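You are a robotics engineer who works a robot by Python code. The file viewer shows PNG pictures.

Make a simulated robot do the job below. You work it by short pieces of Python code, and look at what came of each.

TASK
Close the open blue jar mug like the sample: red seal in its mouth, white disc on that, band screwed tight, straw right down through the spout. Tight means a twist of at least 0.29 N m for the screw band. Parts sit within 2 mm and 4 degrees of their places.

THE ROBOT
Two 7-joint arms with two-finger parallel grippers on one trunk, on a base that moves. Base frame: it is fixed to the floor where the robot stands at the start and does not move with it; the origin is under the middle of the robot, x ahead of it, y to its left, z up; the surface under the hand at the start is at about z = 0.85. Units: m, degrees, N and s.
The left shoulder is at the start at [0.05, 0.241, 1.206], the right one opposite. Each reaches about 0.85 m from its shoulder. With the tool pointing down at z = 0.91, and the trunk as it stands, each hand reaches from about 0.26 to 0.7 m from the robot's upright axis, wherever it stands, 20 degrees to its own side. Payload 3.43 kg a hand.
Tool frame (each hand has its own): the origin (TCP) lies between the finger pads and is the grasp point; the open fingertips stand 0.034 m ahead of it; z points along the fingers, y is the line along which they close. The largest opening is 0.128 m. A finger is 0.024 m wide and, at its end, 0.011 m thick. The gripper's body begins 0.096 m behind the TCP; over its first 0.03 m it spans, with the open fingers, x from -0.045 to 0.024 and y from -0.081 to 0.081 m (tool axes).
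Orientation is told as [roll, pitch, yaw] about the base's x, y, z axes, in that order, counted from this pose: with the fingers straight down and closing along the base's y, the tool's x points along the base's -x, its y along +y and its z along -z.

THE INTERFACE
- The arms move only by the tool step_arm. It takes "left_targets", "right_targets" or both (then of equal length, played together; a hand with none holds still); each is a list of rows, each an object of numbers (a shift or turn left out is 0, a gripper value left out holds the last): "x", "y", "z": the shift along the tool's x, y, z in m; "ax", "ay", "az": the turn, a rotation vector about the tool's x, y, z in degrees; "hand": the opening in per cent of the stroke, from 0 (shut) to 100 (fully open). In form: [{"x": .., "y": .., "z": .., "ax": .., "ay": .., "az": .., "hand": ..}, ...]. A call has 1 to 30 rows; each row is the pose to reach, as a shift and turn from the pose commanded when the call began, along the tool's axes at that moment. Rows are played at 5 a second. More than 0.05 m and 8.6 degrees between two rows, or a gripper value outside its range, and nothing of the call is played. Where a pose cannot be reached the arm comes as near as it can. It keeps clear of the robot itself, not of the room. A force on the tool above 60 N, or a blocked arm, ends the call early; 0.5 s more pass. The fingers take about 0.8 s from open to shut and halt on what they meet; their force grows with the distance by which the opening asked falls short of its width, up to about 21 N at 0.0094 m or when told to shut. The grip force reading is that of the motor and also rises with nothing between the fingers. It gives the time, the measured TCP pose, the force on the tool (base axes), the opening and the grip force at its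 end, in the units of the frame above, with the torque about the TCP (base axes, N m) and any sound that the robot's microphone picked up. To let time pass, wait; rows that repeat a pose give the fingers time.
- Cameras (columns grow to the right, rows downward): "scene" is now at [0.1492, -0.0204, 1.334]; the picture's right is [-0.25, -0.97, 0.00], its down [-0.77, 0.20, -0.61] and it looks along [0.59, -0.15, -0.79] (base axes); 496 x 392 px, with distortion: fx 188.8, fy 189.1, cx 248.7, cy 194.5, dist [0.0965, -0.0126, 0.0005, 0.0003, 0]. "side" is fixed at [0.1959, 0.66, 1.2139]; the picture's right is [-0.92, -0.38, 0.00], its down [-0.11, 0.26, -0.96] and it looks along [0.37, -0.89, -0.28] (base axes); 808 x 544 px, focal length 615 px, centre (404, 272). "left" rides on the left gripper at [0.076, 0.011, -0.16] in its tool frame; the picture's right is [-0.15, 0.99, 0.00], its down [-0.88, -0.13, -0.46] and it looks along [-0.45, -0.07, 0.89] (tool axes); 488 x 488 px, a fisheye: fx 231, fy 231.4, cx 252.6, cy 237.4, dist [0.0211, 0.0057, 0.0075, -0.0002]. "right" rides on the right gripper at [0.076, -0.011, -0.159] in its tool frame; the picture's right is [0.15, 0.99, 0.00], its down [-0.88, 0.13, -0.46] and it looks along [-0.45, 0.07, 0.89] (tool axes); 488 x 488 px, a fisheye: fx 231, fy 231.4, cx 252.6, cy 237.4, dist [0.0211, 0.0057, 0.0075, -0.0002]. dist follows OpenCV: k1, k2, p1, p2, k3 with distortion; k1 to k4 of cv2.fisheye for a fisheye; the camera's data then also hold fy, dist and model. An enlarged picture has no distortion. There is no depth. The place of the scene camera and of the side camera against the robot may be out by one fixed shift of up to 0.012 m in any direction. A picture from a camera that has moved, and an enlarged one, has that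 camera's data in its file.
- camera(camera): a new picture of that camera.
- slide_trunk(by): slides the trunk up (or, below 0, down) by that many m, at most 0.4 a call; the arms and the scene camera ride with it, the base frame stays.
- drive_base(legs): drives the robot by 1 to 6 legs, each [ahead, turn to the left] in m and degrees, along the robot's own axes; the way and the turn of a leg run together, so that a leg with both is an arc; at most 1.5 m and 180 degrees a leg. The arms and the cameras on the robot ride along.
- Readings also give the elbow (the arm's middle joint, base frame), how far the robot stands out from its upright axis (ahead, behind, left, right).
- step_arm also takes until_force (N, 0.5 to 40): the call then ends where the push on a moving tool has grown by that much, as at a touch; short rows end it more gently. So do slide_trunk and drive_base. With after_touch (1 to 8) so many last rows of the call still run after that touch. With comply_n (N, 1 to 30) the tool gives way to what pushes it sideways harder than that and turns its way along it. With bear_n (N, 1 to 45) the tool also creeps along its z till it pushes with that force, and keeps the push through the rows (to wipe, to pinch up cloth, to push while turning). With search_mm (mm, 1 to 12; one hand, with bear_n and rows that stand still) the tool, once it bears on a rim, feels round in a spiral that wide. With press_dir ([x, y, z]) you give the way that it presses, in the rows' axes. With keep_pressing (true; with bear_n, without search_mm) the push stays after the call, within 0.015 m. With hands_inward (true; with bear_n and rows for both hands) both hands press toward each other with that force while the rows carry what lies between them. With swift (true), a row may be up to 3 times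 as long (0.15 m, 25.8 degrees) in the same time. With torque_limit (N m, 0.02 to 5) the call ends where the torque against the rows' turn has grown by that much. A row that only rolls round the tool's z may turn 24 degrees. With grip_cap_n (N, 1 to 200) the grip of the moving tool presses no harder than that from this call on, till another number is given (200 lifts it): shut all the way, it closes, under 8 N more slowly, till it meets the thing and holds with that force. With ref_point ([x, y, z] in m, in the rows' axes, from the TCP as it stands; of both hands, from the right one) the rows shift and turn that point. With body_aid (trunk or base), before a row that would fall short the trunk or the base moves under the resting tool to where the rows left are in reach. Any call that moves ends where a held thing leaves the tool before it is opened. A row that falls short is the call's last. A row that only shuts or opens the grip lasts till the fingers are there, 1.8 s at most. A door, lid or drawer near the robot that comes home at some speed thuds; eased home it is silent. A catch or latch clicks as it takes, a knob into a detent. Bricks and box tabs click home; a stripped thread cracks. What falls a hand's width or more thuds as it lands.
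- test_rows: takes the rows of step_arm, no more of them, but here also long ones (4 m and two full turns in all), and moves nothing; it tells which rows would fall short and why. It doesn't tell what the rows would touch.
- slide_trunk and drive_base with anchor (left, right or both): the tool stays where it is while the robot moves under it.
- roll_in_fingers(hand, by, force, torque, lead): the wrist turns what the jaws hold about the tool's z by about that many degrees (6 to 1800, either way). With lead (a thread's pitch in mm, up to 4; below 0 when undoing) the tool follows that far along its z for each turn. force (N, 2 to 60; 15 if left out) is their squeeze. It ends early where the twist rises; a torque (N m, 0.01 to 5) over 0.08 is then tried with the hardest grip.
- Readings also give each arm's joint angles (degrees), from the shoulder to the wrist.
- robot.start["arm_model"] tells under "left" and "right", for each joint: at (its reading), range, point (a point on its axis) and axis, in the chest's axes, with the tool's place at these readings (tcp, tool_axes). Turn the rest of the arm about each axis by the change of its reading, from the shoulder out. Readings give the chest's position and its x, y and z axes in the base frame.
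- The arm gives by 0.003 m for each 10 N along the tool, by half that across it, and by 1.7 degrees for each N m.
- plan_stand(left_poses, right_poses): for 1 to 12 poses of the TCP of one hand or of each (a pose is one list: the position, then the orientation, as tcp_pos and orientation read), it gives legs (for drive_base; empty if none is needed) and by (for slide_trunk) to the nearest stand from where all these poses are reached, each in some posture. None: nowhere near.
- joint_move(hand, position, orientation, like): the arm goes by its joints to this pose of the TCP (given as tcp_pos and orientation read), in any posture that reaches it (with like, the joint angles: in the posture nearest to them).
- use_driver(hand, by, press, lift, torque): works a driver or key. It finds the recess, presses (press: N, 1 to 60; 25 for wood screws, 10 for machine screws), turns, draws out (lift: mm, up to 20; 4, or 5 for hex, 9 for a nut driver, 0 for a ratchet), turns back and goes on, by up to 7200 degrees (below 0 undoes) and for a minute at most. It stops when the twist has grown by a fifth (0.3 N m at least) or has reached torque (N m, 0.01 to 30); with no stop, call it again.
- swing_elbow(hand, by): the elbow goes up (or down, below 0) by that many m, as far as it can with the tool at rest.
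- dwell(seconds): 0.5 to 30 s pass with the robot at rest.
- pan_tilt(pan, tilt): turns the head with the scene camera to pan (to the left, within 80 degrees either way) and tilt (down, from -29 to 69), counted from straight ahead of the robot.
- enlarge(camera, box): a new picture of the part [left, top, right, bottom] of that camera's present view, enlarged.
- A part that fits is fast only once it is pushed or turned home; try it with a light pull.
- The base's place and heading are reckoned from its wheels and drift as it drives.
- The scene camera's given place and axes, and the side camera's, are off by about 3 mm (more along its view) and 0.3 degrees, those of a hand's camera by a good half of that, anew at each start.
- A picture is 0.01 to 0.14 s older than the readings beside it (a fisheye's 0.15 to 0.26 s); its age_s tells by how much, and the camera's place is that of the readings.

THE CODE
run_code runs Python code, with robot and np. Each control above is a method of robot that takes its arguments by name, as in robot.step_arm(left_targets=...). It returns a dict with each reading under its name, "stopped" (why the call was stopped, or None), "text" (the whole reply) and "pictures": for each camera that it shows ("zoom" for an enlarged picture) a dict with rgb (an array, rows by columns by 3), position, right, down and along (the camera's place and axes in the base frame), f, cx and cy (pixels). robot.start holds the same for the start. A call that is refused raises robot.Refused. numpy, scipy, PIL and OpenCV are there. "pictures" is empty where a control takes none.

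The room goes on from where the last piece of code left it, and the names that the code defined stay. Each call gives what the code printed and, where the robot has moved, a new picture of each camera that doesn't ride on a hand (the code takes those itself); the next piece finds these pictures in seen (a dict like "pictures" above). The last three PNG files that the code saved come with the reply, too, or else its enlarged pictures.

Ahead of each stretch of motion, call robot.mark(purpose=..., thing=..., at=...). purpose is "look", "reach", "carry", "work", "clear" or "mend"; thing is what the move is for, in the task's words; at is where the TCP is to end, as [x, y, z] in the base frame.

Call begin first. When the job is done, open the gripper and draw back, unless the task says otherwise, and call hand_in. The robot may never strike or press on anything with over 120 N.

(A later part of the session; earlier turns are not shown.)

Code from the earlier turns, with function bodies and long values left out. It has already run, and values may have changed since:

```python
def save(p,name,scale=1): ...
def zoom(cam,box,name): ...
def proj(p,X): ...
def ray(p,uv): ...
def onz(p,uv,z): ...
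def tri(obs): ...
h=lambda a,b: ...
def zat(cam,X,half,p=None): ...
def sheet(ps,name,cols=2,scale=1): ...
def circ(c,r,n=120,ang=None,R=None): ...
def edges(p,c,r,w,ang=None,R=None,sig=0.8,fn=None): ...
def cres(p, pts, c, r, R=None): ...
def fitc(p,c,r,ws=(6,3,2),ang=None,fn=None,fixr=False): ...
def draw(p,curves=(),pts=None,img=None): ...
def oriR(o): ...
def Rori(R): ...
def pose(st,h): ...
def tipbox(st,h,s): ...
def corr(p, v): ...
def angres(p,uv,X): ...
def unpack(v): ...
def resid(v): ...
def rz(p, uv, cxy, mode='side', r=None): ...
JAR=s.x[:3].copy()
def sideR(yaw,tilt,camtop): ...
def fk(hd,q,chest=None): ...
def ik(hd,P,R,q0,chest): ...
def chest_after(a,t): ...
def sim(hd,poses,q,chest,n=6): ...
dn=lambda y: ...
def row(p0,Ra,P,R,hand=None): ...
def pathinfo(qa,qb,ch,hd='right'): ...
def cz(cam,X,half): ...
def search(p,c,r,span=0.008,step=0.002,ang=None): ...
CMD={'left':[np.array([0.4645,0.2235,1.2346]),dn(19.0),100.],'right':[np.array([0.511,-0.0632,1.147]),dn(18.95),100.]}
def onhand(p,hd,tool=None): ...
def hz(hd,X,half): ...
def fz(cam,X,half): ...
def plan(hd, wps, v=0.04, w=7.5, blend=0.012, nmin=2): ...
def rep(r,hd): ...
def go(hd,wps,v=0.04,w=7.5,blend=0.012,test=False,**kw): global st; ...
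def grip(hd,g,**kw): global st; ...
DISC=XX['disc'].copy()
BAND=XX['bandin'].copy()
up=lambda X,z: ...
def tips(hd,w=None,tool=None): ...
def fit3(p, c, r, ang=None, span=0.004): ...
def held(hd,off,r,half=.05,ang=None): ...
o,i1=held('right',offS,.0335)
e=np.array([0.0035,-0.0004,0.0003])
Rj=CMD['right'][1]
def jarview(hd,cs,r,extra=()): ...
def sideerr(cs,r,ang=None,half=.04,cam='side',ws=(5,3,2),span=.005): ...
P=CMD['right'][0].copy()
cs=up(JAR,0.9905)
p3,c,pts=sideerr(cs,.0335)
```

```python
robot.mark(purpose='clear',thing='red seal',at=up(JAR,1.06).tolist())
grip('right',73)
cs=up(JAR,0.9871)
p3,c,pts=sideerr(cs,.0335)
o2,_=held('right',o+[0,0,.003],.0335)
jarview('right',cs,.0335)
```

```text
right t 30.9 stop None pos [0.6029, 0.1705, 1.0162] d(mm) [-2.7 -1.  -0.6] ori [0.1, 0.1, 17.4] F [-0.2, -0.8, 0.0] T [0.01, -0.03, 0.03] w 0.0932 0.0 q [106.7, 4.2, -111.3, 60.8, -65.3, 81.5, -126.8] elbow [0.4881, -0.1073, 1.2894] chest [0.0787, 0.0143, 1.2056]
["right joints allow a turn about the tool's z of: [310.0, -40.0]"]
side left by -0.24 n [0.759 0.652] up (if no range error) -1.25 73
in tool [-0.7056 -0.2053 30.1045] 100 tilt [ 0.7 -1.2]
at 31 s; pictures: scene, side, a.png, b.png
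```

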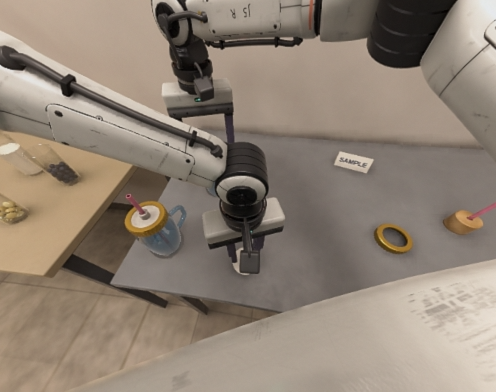

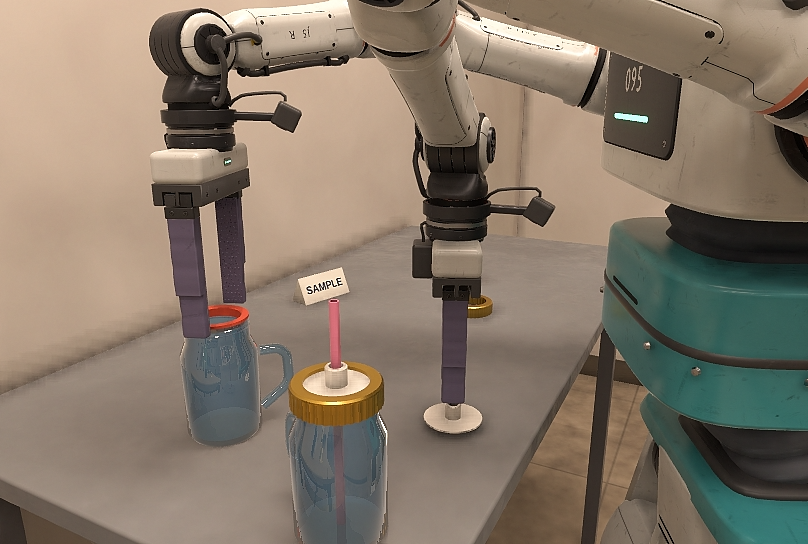

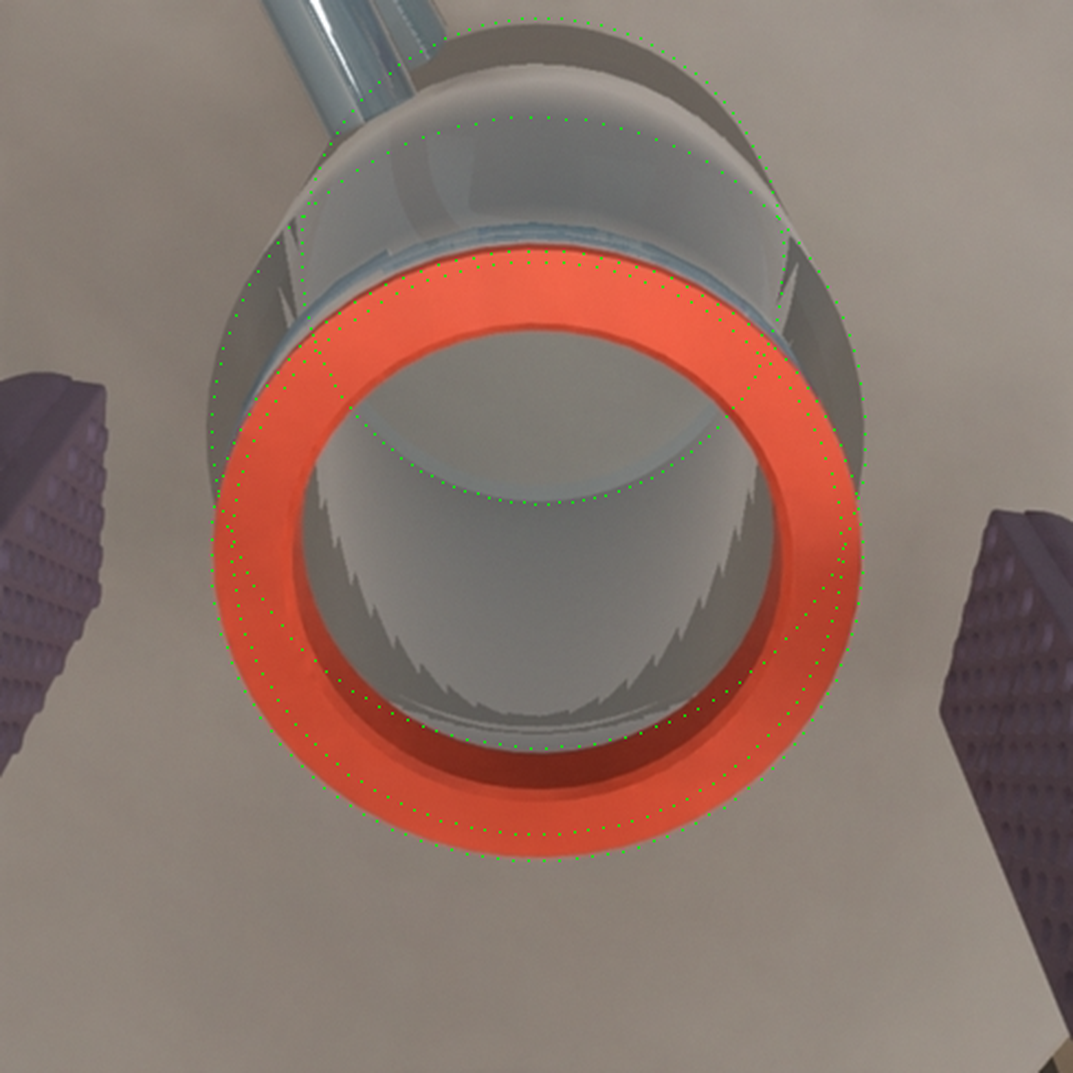

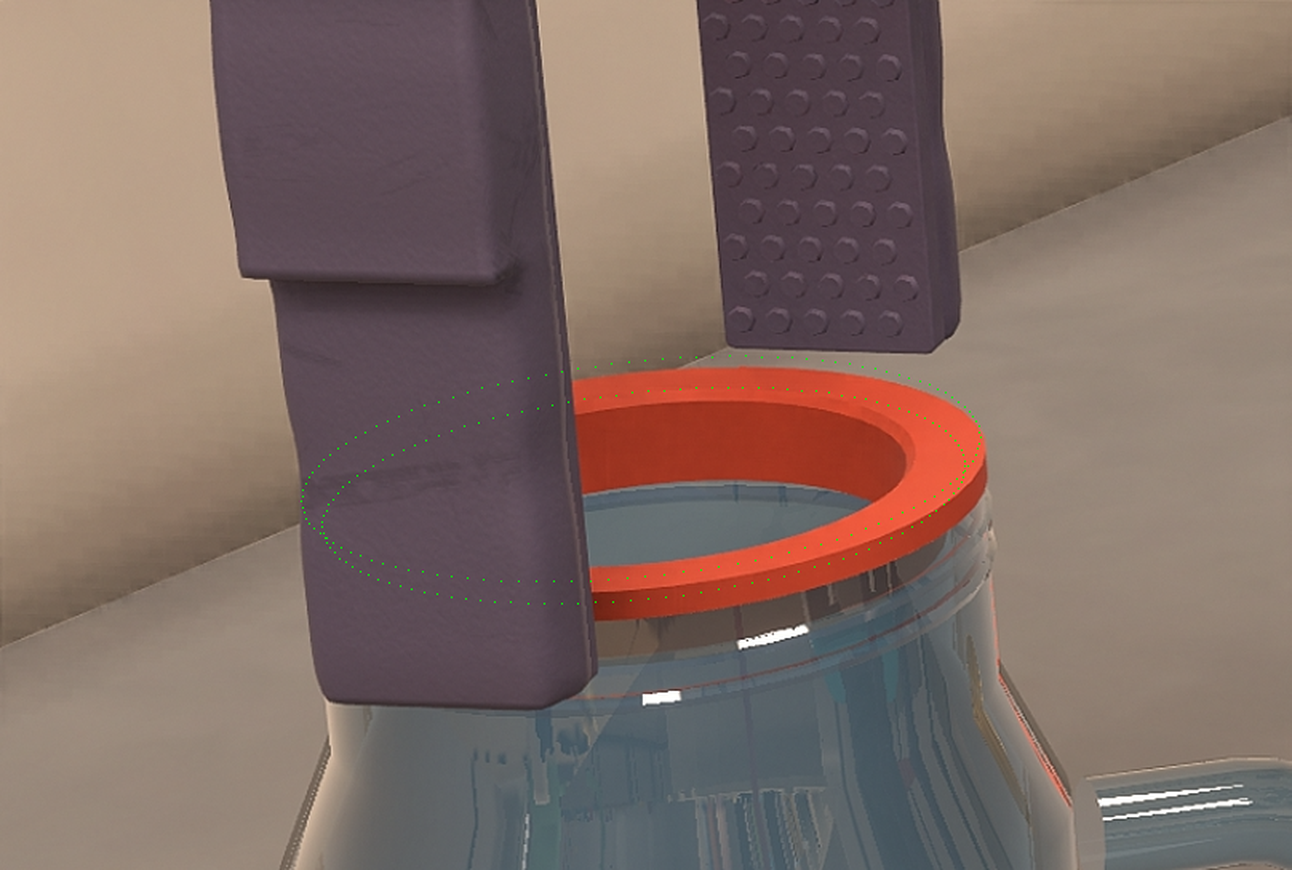

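```python
def tr(hd,W):
    P,R=CMD[hd][:2];rows=[];Rl=R
    for a,b in W:
        Rl=Rl if b is None else b;rows.append(row(P,R,a,Rl))
    print(robot.test_rows(**{hd+'_targets':rows})['text'])
for yb in (0,-15,15):
    W=[(up(JAR,1.06),None),([.58,-.05,1.05],dn(10)),(up(BAND,.96),dn(yb)),(up(BAND,.887),None)]
    B=[(up(BAND,.96),None),([.58,-.05,1.06],dn(30)),(up(JAR,1.07),dn(45)),(up(JAR,1.01),None)]
    tr('right',W);tr('right',W+B)
    tr('right',W+B+[(up(JAR,1.01),dn(45-a)) for a in (80,160,240,310)])
```

```text
every row is in reach
every row is in reach
right hand would fall short: row 11, 12 (row 11: joint 7 at its end (1 is at the shoulder); short by 0.0 m and 98.0 degrees; another posture of the arm reaches the last pose; with body_aid the robot looks for a place from which the rows are in reach)
every row is in reach
every row is in reach
right hand would fall short: row 11, 12 (row 11: joint 7 at its end (1 is at the shoulder); short by 0.0 m and 98.0 degrees; another posture of the arm reaches the last pose; with body_aid the robot looks for a place from which the rows are in reach)
every row is in reach
every row is in reach
right hand would fall short: row 11, 12 (row 11: joint 7 at its end (1 is at the shoulder); short by 0.0 m and 98.0 degrees; another posture of the arm reaches the last pose; with body_aid the robot looks for a place from which the rows are in reach)
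at 31 s; pictures: scene, side
```

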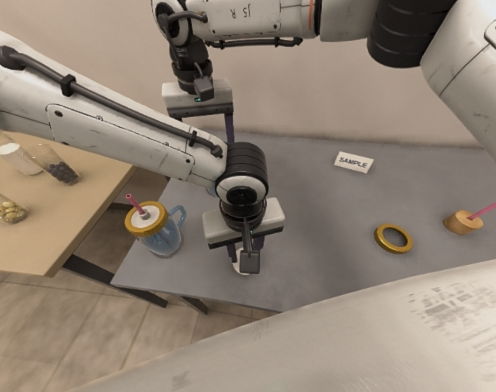

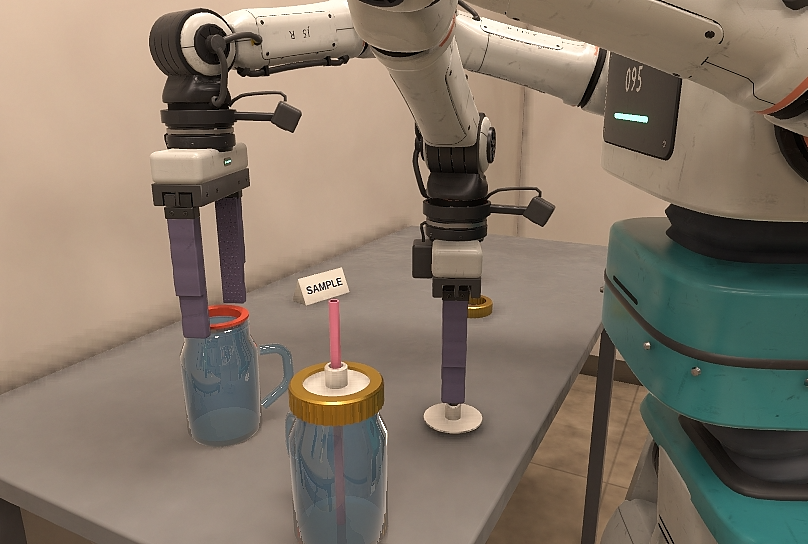

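```python
robot.mark(purpose='reach',thing='screw band',at=up(BAND,.888).tolist())
go('right',[(up(JAR,1.06),None,None),([.58,-.05,1.05],dn(10),None),(up(BAND,.96),dn(0),None),(up(BAND,.911),None,None)],v=0.038,blend=0.014)
p=hz('right',BAND,.05);cb,pts,c0=fit3(p,BAND,.0269);print('band',cb,c0,len(pts));i1=draw(p,[],pts)
p=hz('left',DISC,.045);cd,pts,c0=fit3(p,DISC,.03305);print('disc',cd,c0,len(pts),DISC);i2=draw(p,[tips('left')],pts)
sheet([i1,i2],'a.png',2,1.5)
cs=up(JAR,.986);p3,c,pts=sideerr(cs,.0335)
p4=fz('side',up(DISC,.88),.035)
sheet([draw(p3,[],pts),draw(p4,[tips('left')])],'b.png',2)
```

```text
right t 35.1 stop None pos [0.464, -0.3039, 0.9109] d(mm) [-3.2  2.8 -0.1] ori [0.0, -0.1, -0.1] F [0.0, 0.3, 0.6] T [0.02, 0.04, 0.02] w 0.0932 0.0 q [114.9, 107.7, -123.6, 131.6, -102.0, 87.7, -134.6] elbow [0.237, -0.5034, 1.1619] chest [0.0787, 0.0142, 1.2064]
["right joints allow a turn about the tool's z of: [310.0, -30.0]"]
band [ 0.4697 -0.3094  0.8663] [ 0.4683 -0.3095  0.8699] 120
disc [0.3757 0.0605 0.859 ] [0.3757 0.0605 0.859 ] 95 [0.377  0.0617 0.859 ]
side left by -0.44 n [0.759 0.652] up (if no range error) -0.15 118
at 35 s; pictures: scene, side, a.png, b.png
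```

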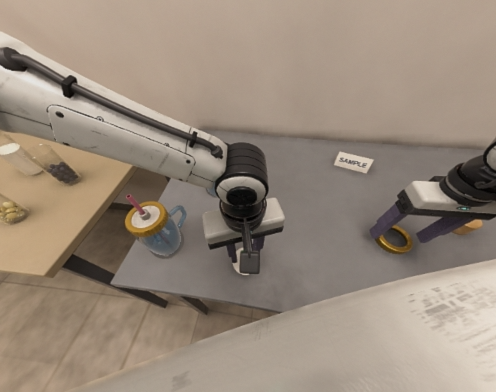

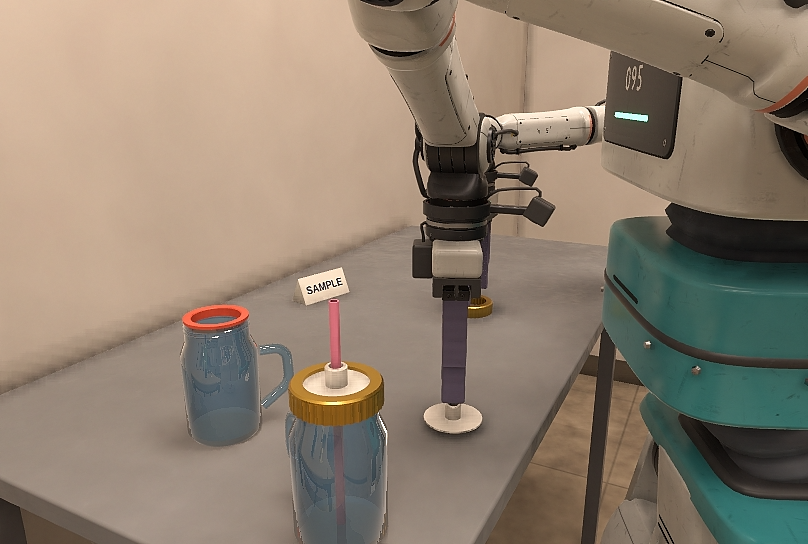

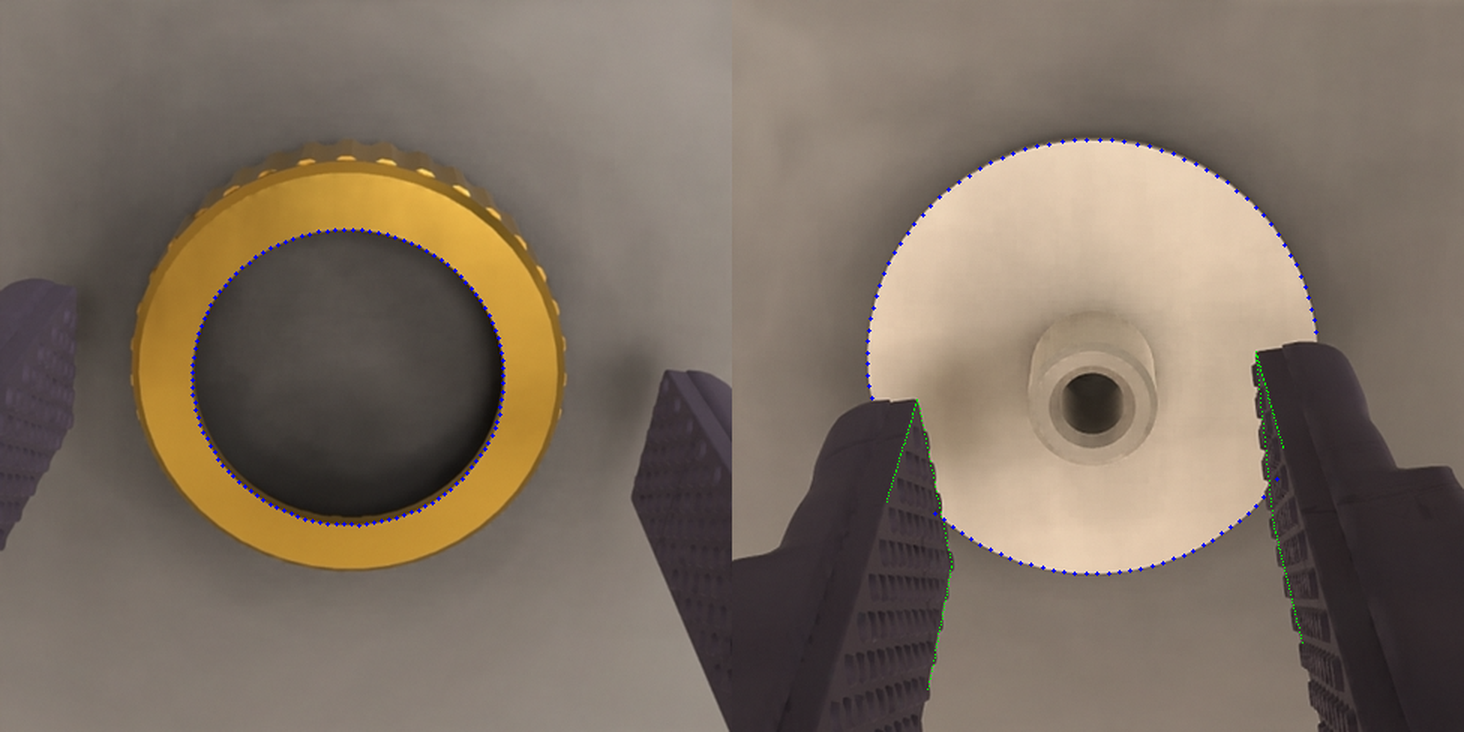

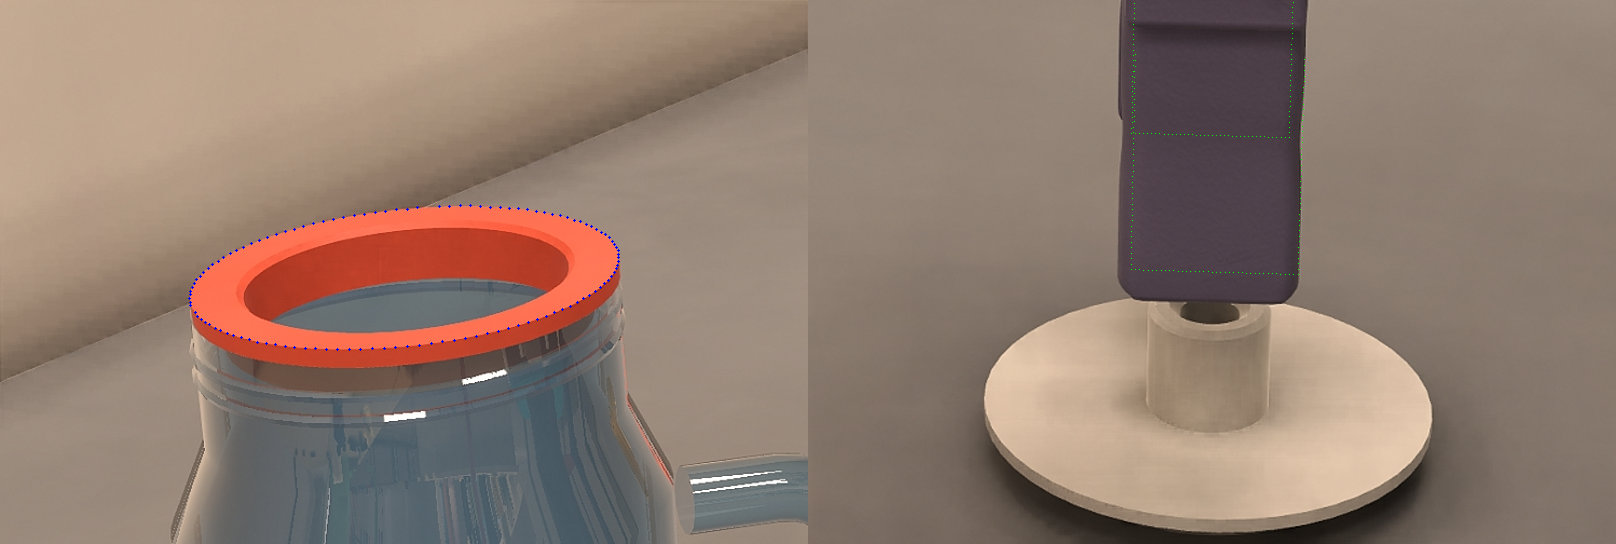

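```python
CMD['left'][0]=CMD['left'][0]+[0.0008,0.0008,0]
robot.mark(purpose='reach',thing='white disc',at=up(DISC,.8955).tolist())
go('left',[(up(DISC,.8955),None,25)],v=0.015)
grip('left',0)
p4=fz('side',up(DISC,.87),.035)
oD,i1=held('left',[0,0,.0365],.03305)
sheet([i1,draw(p4,[tips('left'),circ(DISC,.033)])],'a.png',2,1.2)
```

```text
left t 36.2 stop None pos [0.3759, 0.0621, 0.8954] d(mm) [-1.1  0.4 -0.1] ori [0.2, 0.2, 19.2] F [-0.3, -0.5, 0.3] T [0.03, 0.01, 0.01] w 0.0322 0.1 q [107.2, -4.4, -117.7, 107.8, 99.7, -58.0, 105.3] elbow [0.3383, 0.3146, 1.288] chest [0.0788, 0.0143, 1.2064]
["left joints allow a turn about the tool's z of: [270.0, -70.0]"]
left t 37.0 stop None pos [0.3759, 0.062, 0.8957] d(mm) [-1.1  0.3  0.2] ori [0.2, 0.1, 19.2] F [-0.3, 0.2, 1.3] T [0.0, 0.02, 0.01] w 0.0171 21.3 q [107.3, -4.4, -117.7, 107.9, 99.7, -58.0, 105.3] elbow [0.3383, 0.3146, 1.288] chest [0.0787, 0.0143, 1.2064]
["left joints allow a turn about the tool's z of: [270.0, -70.0]"]
in tool [ 0.587  -0.0522 37.363 ] 90 tilt [ 0.  -0.3]
at 37 s; pictures: scene, side, a.png
```

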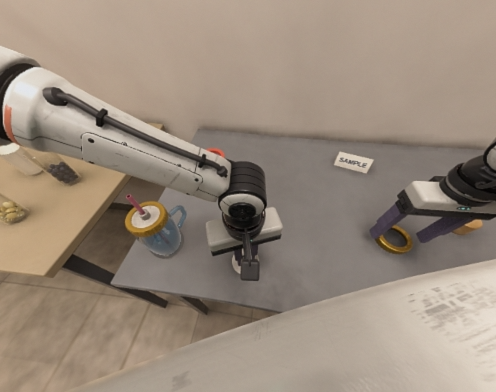

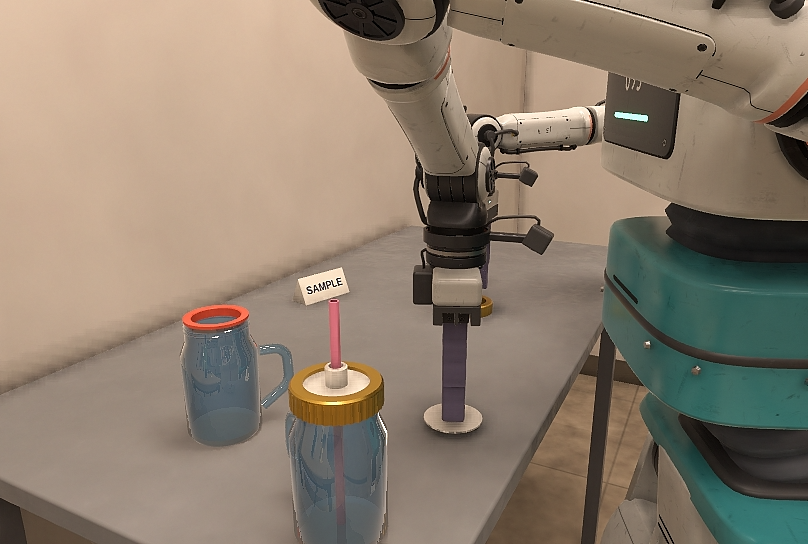

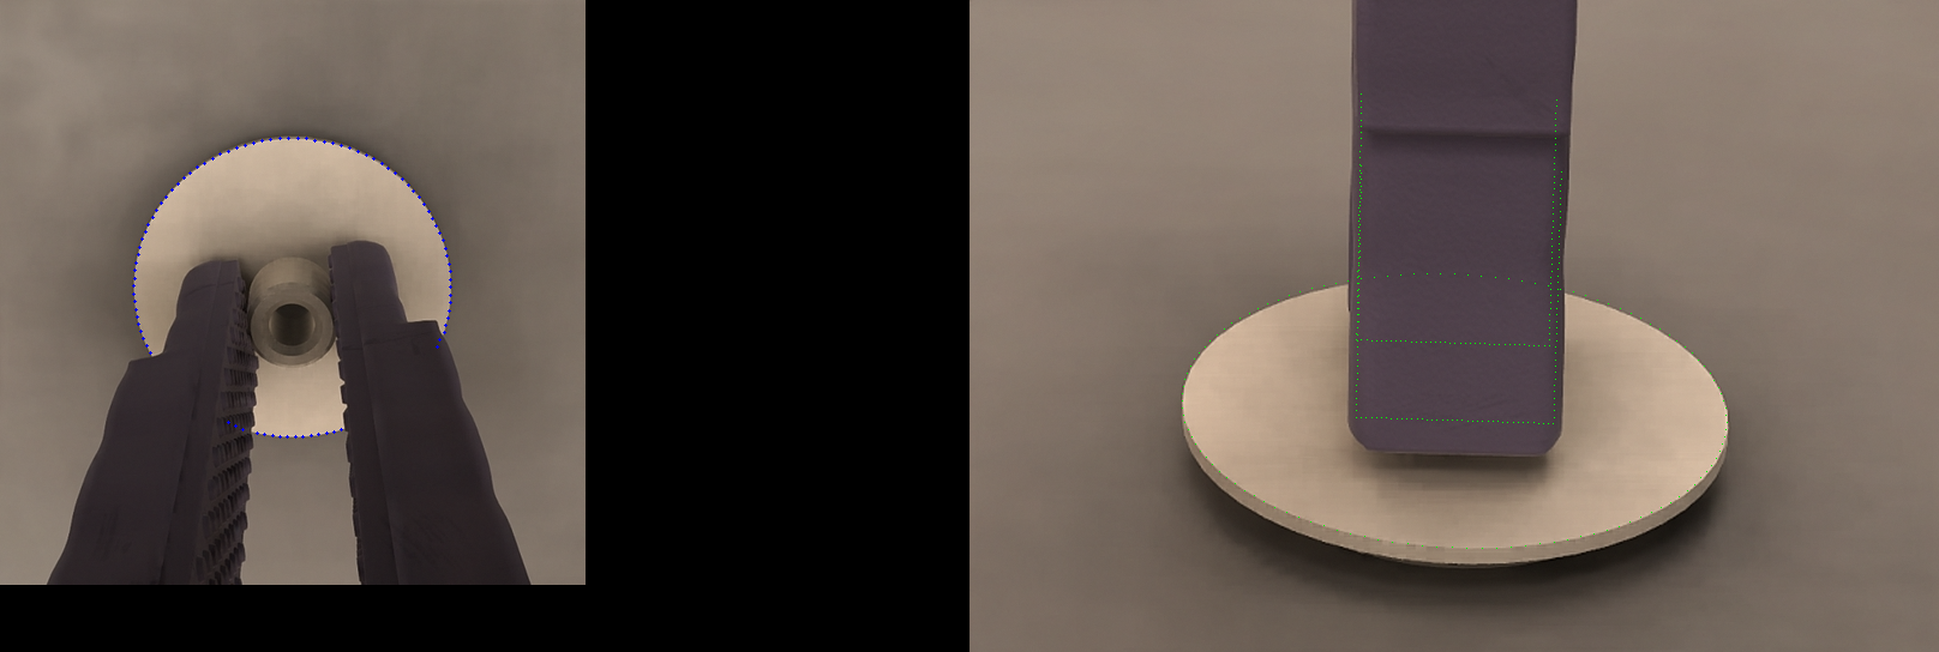

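```python
JC=np.array([0.6064,0.1714,0.986])
robot.mark(purpose='carry',thing='white disc',at=up(JC,1.025).tolist())
W=[(up(DISC,.95),None,None),([.5,.12,1.058],None,None),(up(JC,1.056),None,None),(up(JC,1.036),None,None)]
go('left',W,test=True)
go('left',W,v=0.026,blend=0.012)
oD,i1=held('left',oD,.03305)
cs=up(JC,.9992)
p3,c,pts=sideerr(cs,.03305);p2,c2,pts2=sideerr(cs,.03305,cam='scene')
sheet([draw(p3,[circ(cs,.033),circ(JC,.0335)],pts)],'a.png',1,1.5);sheet([draw(p2,[circ(cs,.033),circ(JC,.0335)],pts2),i1],'b.png',2,1.7)
```

```text
12 every row is in reach
left t 40.9 stop None pos [0.6048, 0.1721, 1.0359] d(mm) [-1.6  0.7 -0.1] ori [0.3, 0.2, 19.2] F [0.1, 0.2, -0.3] T [-0.01, 0.01, -0.02] w 0.0171 20.9 q [105.8, -4.4, -108.0, 49.9, 114.4, -86.5, 51.1] elbow [0.3414, 0.313, 1.2825] chest [0.0788, 0.0143, 1.2064]
["left joints allow a turn about the tool's z of: [220.0, -130.0]"]
in tool [ 0.744  -0.0009 37.2813] 88 tilt [ 0.3 -1.1]
side left by -0.18 n [0.759 0.651] up (if no range error) 0.39 73
scene left by 0.67 n [-0.319  0.948] up (if no range error) -0.39 96
at 41 s; pictures: scene, side, a.png, b.png
```

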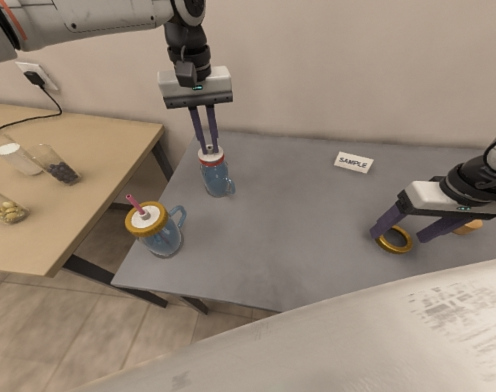

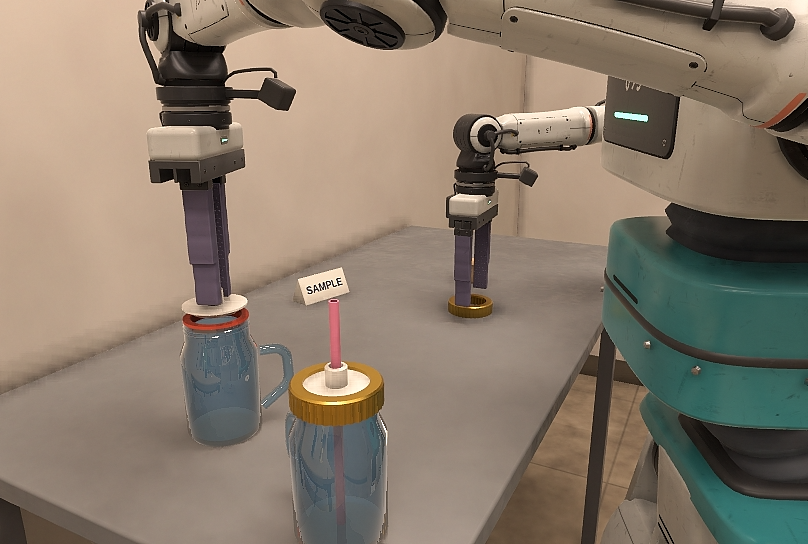

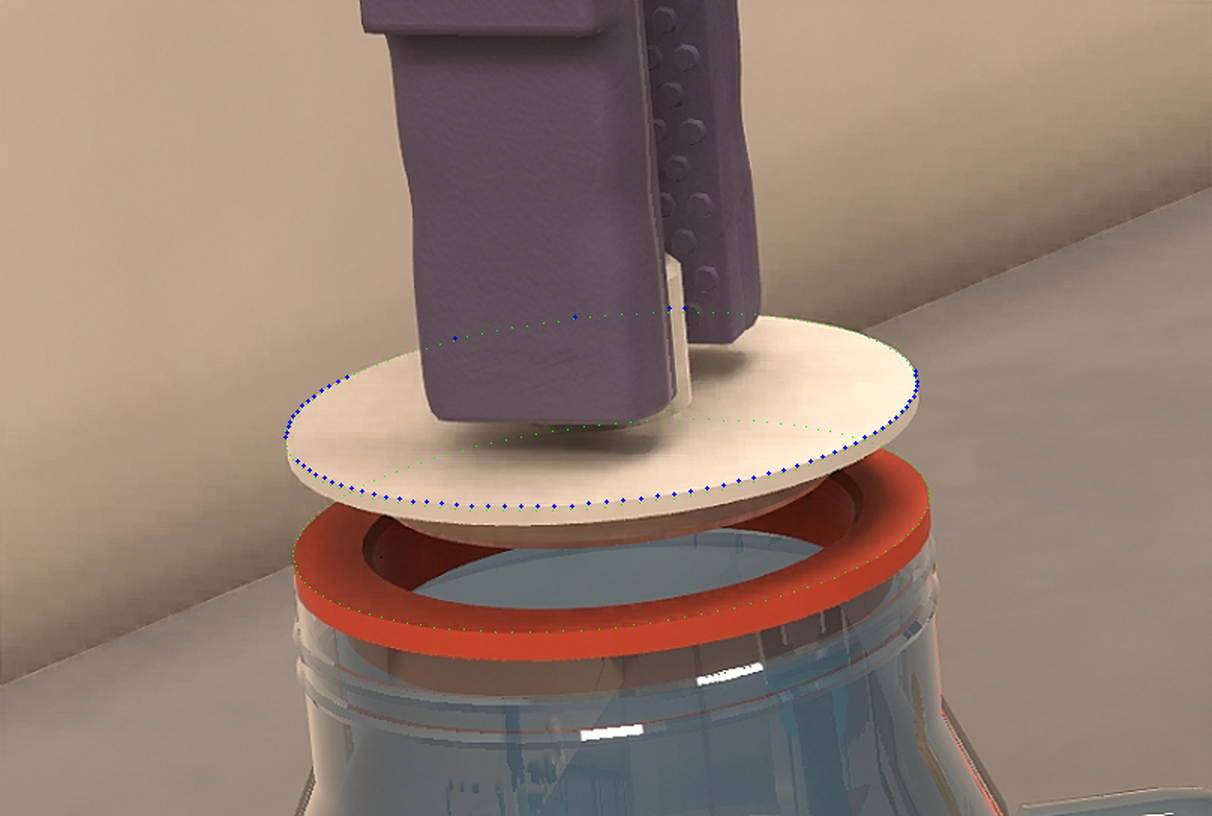

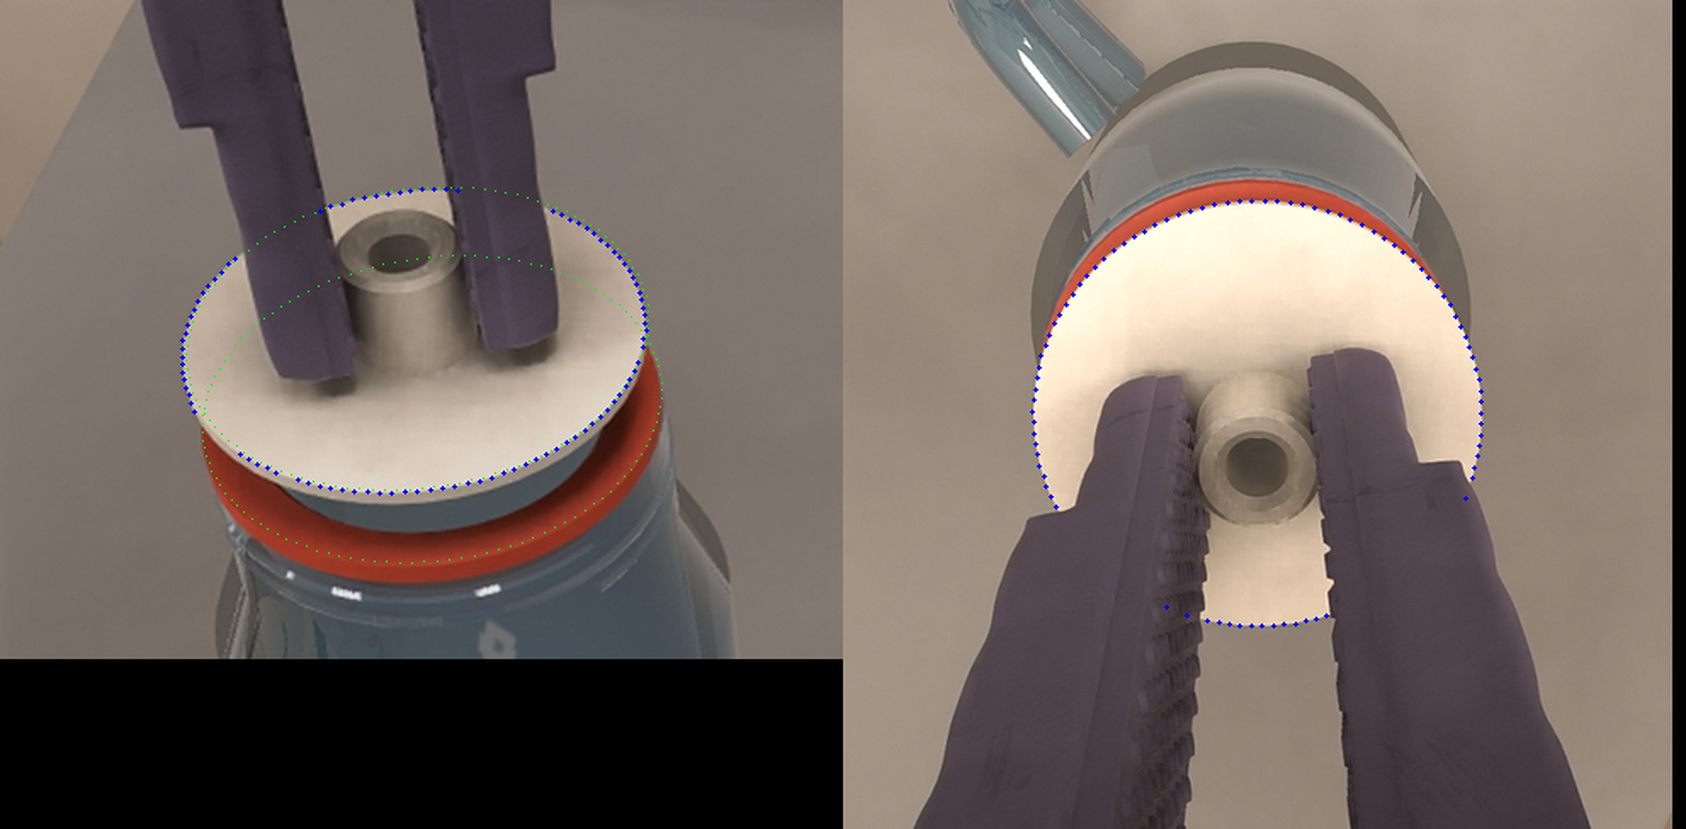

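```python
P=CMD['left'][0]+[0.0003,-0.0002,0];Rl=CMD['left'][1]
go('left',[(P-[0,0,.003],None,None),(P-[0,0,0.0135],None,None)],v=0.003,blend=0.0005,until_force=4)
cs=up(JC,.988)
p3,c,pts=sideerr(cs,.03305);p2,c2,pts2=sideerr(cs,.03305,cam='scene')
sheet([draw(p3,[],pts)],'a.png',1,1.5);sheet([draw(p2,[],pts2)],'b.png',1,1.7)
```

```text
left t 42.9 stop stopped in row 7 (left hand): the force on the tool changed by as much as was asked; the commanded pose now lies on the row's line, as far along as the tool got pos [0.6063, 0.1707, 1.0252] d(mm) [0. 0. 0.] ori [0.1, 0.0, 19.2] F [-0.1, -0.4, 0.4] T [-0.02, 0.01, -0.02] w 0.0171 21.2 q [104.6, -4.2, -108.0, 50.5, 113.4, -85.2, 51.6] elbow [0.3447, 0.3182, 1.2795] chest [0.0787, 0.0142, 1.2063]
["left joints allow a turn about the tool's z of: [220.0, -120.0]", "stopped in row 7 (left hand): the force on the tool changed by as much as was asked; the commanded pose now lies on the row's line, as far along as the tool got"]
side left by 0.33 n [0.759 0.651] up (if no range error) 0.05 95
scene left by -0.44 n [-0.319  0.948] up (if no range error) -0.03 97
at 43 s; pictures: scene, side, a.png, b.png
```

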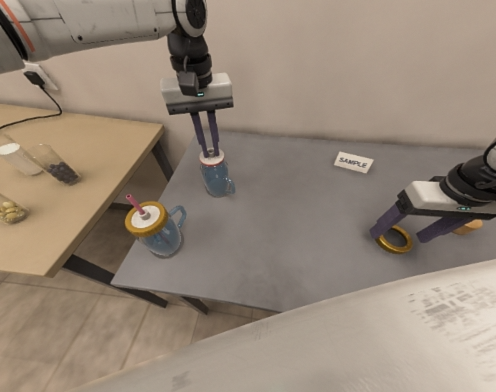

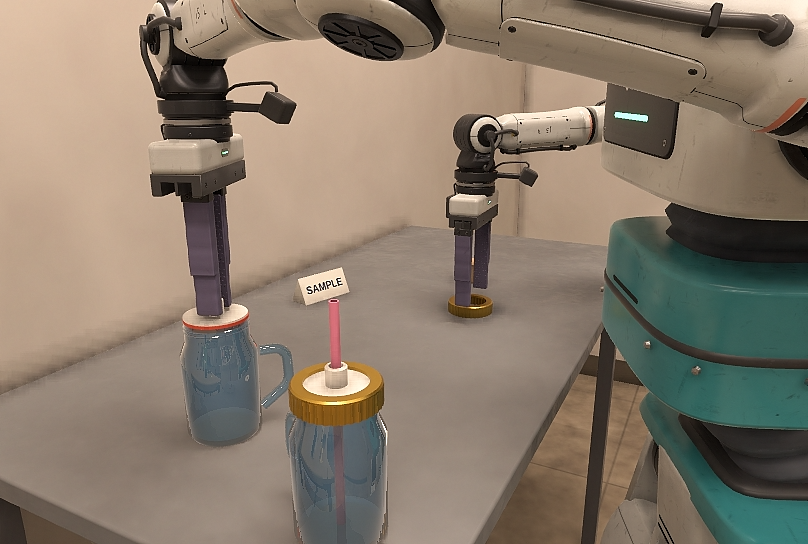

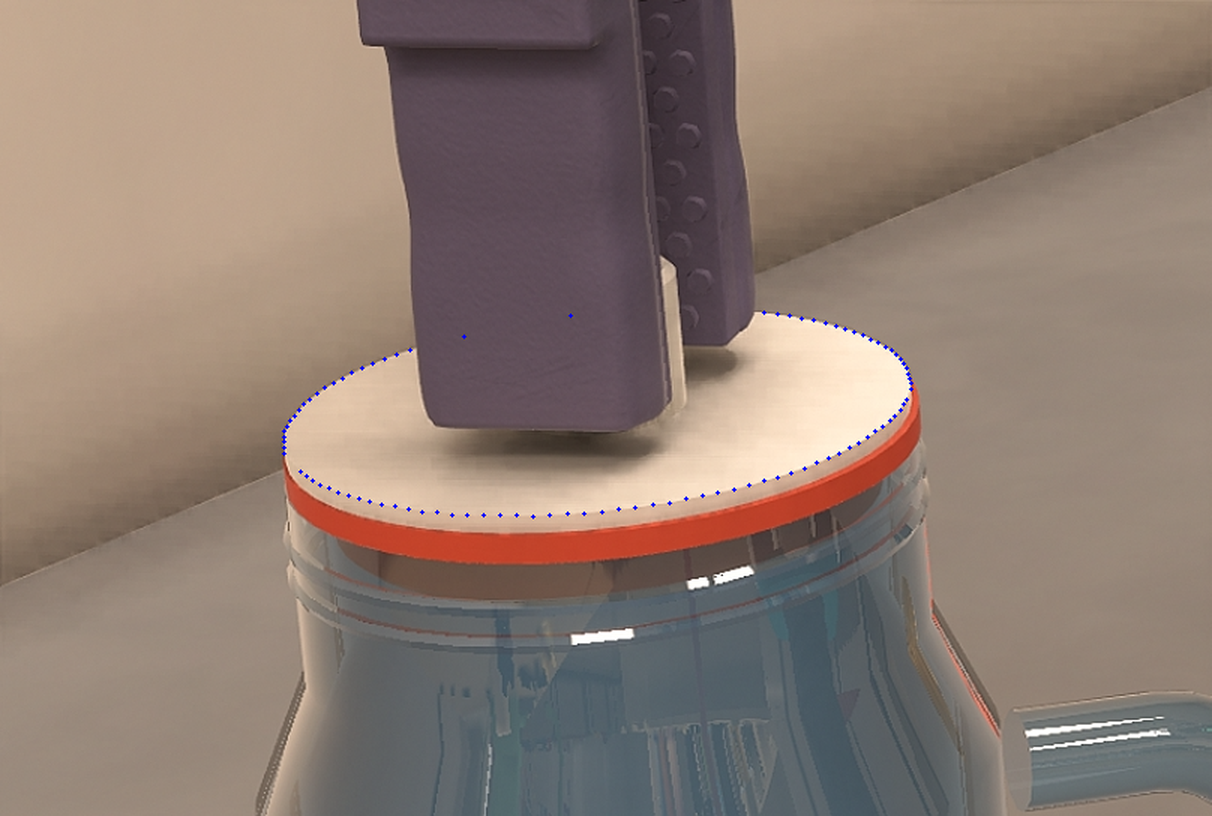

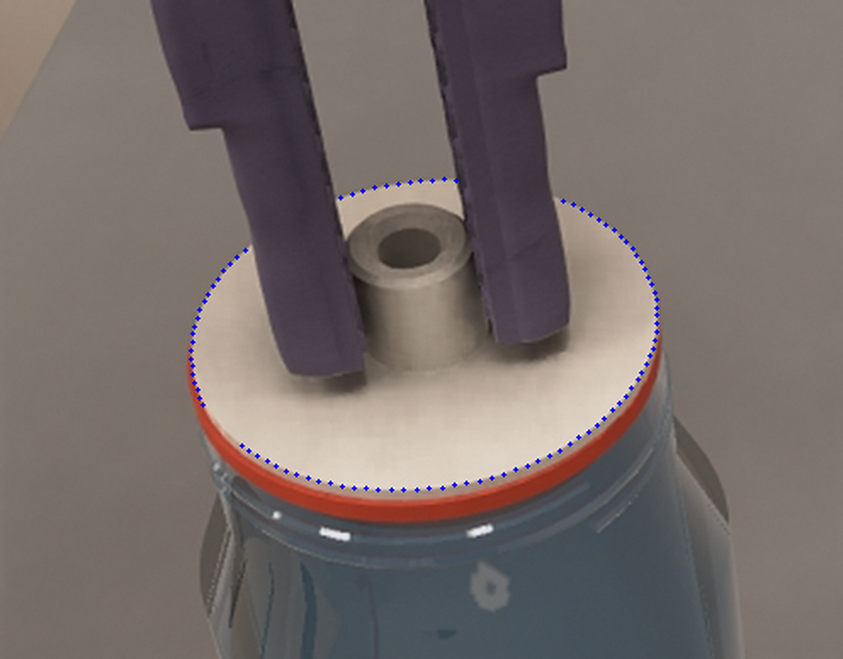

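```python
CMD['left'][0]=np.array([0.6072,0.1712,1.025]);CMD['left'][1]=oriR([0.15,0.1,19.15])
Rh=sideR(36,26,0);Ph=up(JAR,.915)-0.015*Rh[:,2]
W1=[(up(JC,1.037),None,60),(up(JC,1.035)-[.012,.007,0],sideR(24,72,0),88),(up(JC,.985)-[.018,.012,0],sideR(32,42,0),88)]
W2=[(Ph,Rh,88)]
go('left',W1+W2,test=True)
robot.mark(purpose='clear',thing='white disc',at=up(JC,1.037).tolist())
grip('left',35)
robot.mark(purpose='reach',thing='blue jar mug',at=Ph.tolist())
go('left',W1,v=0.015,w=6.5,blend=0.004)
```

```text
12 every row is in reach
left t 43.7 stop None pos [0.6062, 0.1707, 1.0252] d(mm) [-1.  -0.5  0.2] ori [0.1, 0.0, 19.2] F [-1.0, 0.2, 1.2] T [-0.01, -0.03, -0.02] w 0.0454 0.0 q [104.6, -4.2, -108.0, 50.5, 113.4, -85.2, 51.6] elbow [0.3447, 0.3182, 1.2795] chest [0.0787, 0.0143, 1.2064]
["left joints allow a turn about the tool's z of: [220.0, -120.0]"]
left t 46.3 stop None pos [0.5864, 0.1606, 0.985] d(mm) [-2.   1.2  0. ] ori [-0.1, -48.2, 31.8] F [-0.4, 0.0, -0.5] T [0.01, -0.03, 0.02] w 0.1127 0.0 q [113.9, -9.0, -124.7, 95.7, 65.5, -72.9, 125.6] elbow [0.3352, 0.2886, 1.3195] chest [0.0781, 0.0136, 1.2065]
["left joints allow a turn about the tool's z of: [80.0, -120.0]"]
at 46 s; pictures: scene, side
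```

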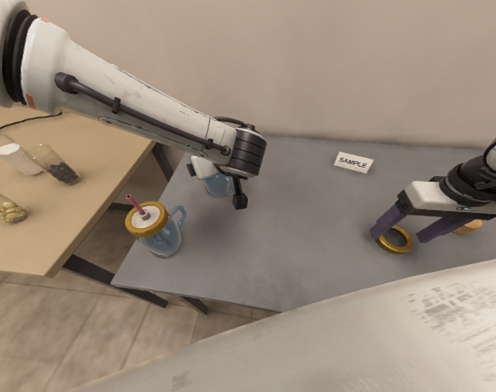

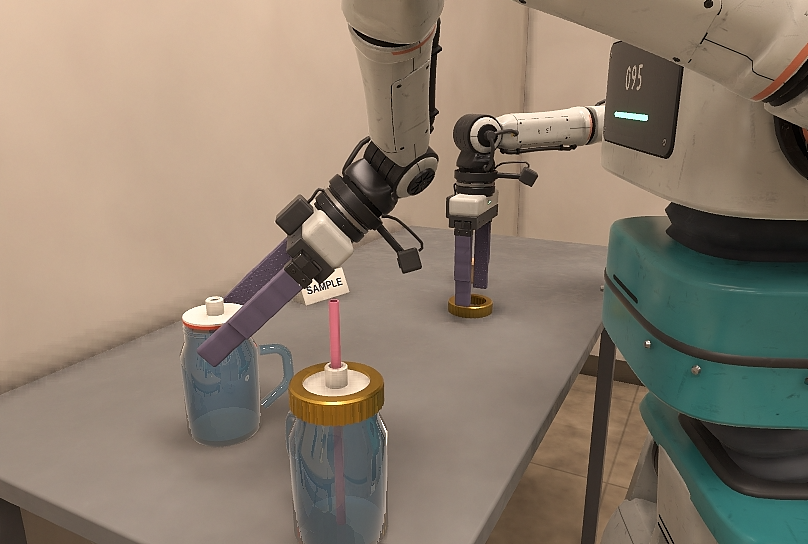

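```python
CMD['left'][0]=CMD['left'][0]+[-0.001,0.0006,0]
go('left',[(Ph,Rh,76)],v=0.02,w=6)
p=hz('left',up(JAR,.90),.075)
sheet([draw(p,[tips('left'),circ(up(JAR,.853),.0395),circ(up(JAR,.915),.04),circ(up(JAR,.947),.0398)])],'a.png',1,2.2)
```

```text
left t 48.1 stop None pos [0.5953, 0.1629, 0.9224] d(mm) [-0.5 -0.9  0.8] ori [0.1, -64.0, 35.9] F [0.1, -0.2, -0.7] T [-0.01, 0.02, 0.05] w 0.0972 0.1 q [92.8, -14.7, -127.7, 85.8, 41.8, -91.4, 134.1] elbow [0.3555, 0.2657, 1.2091] chest [0.0781, 0.0137, 1.206]
["left joints allow a turn about the tool's z of: [30.0, -100.0]"]
at 48 s; pictures: scene, side, a.png
```

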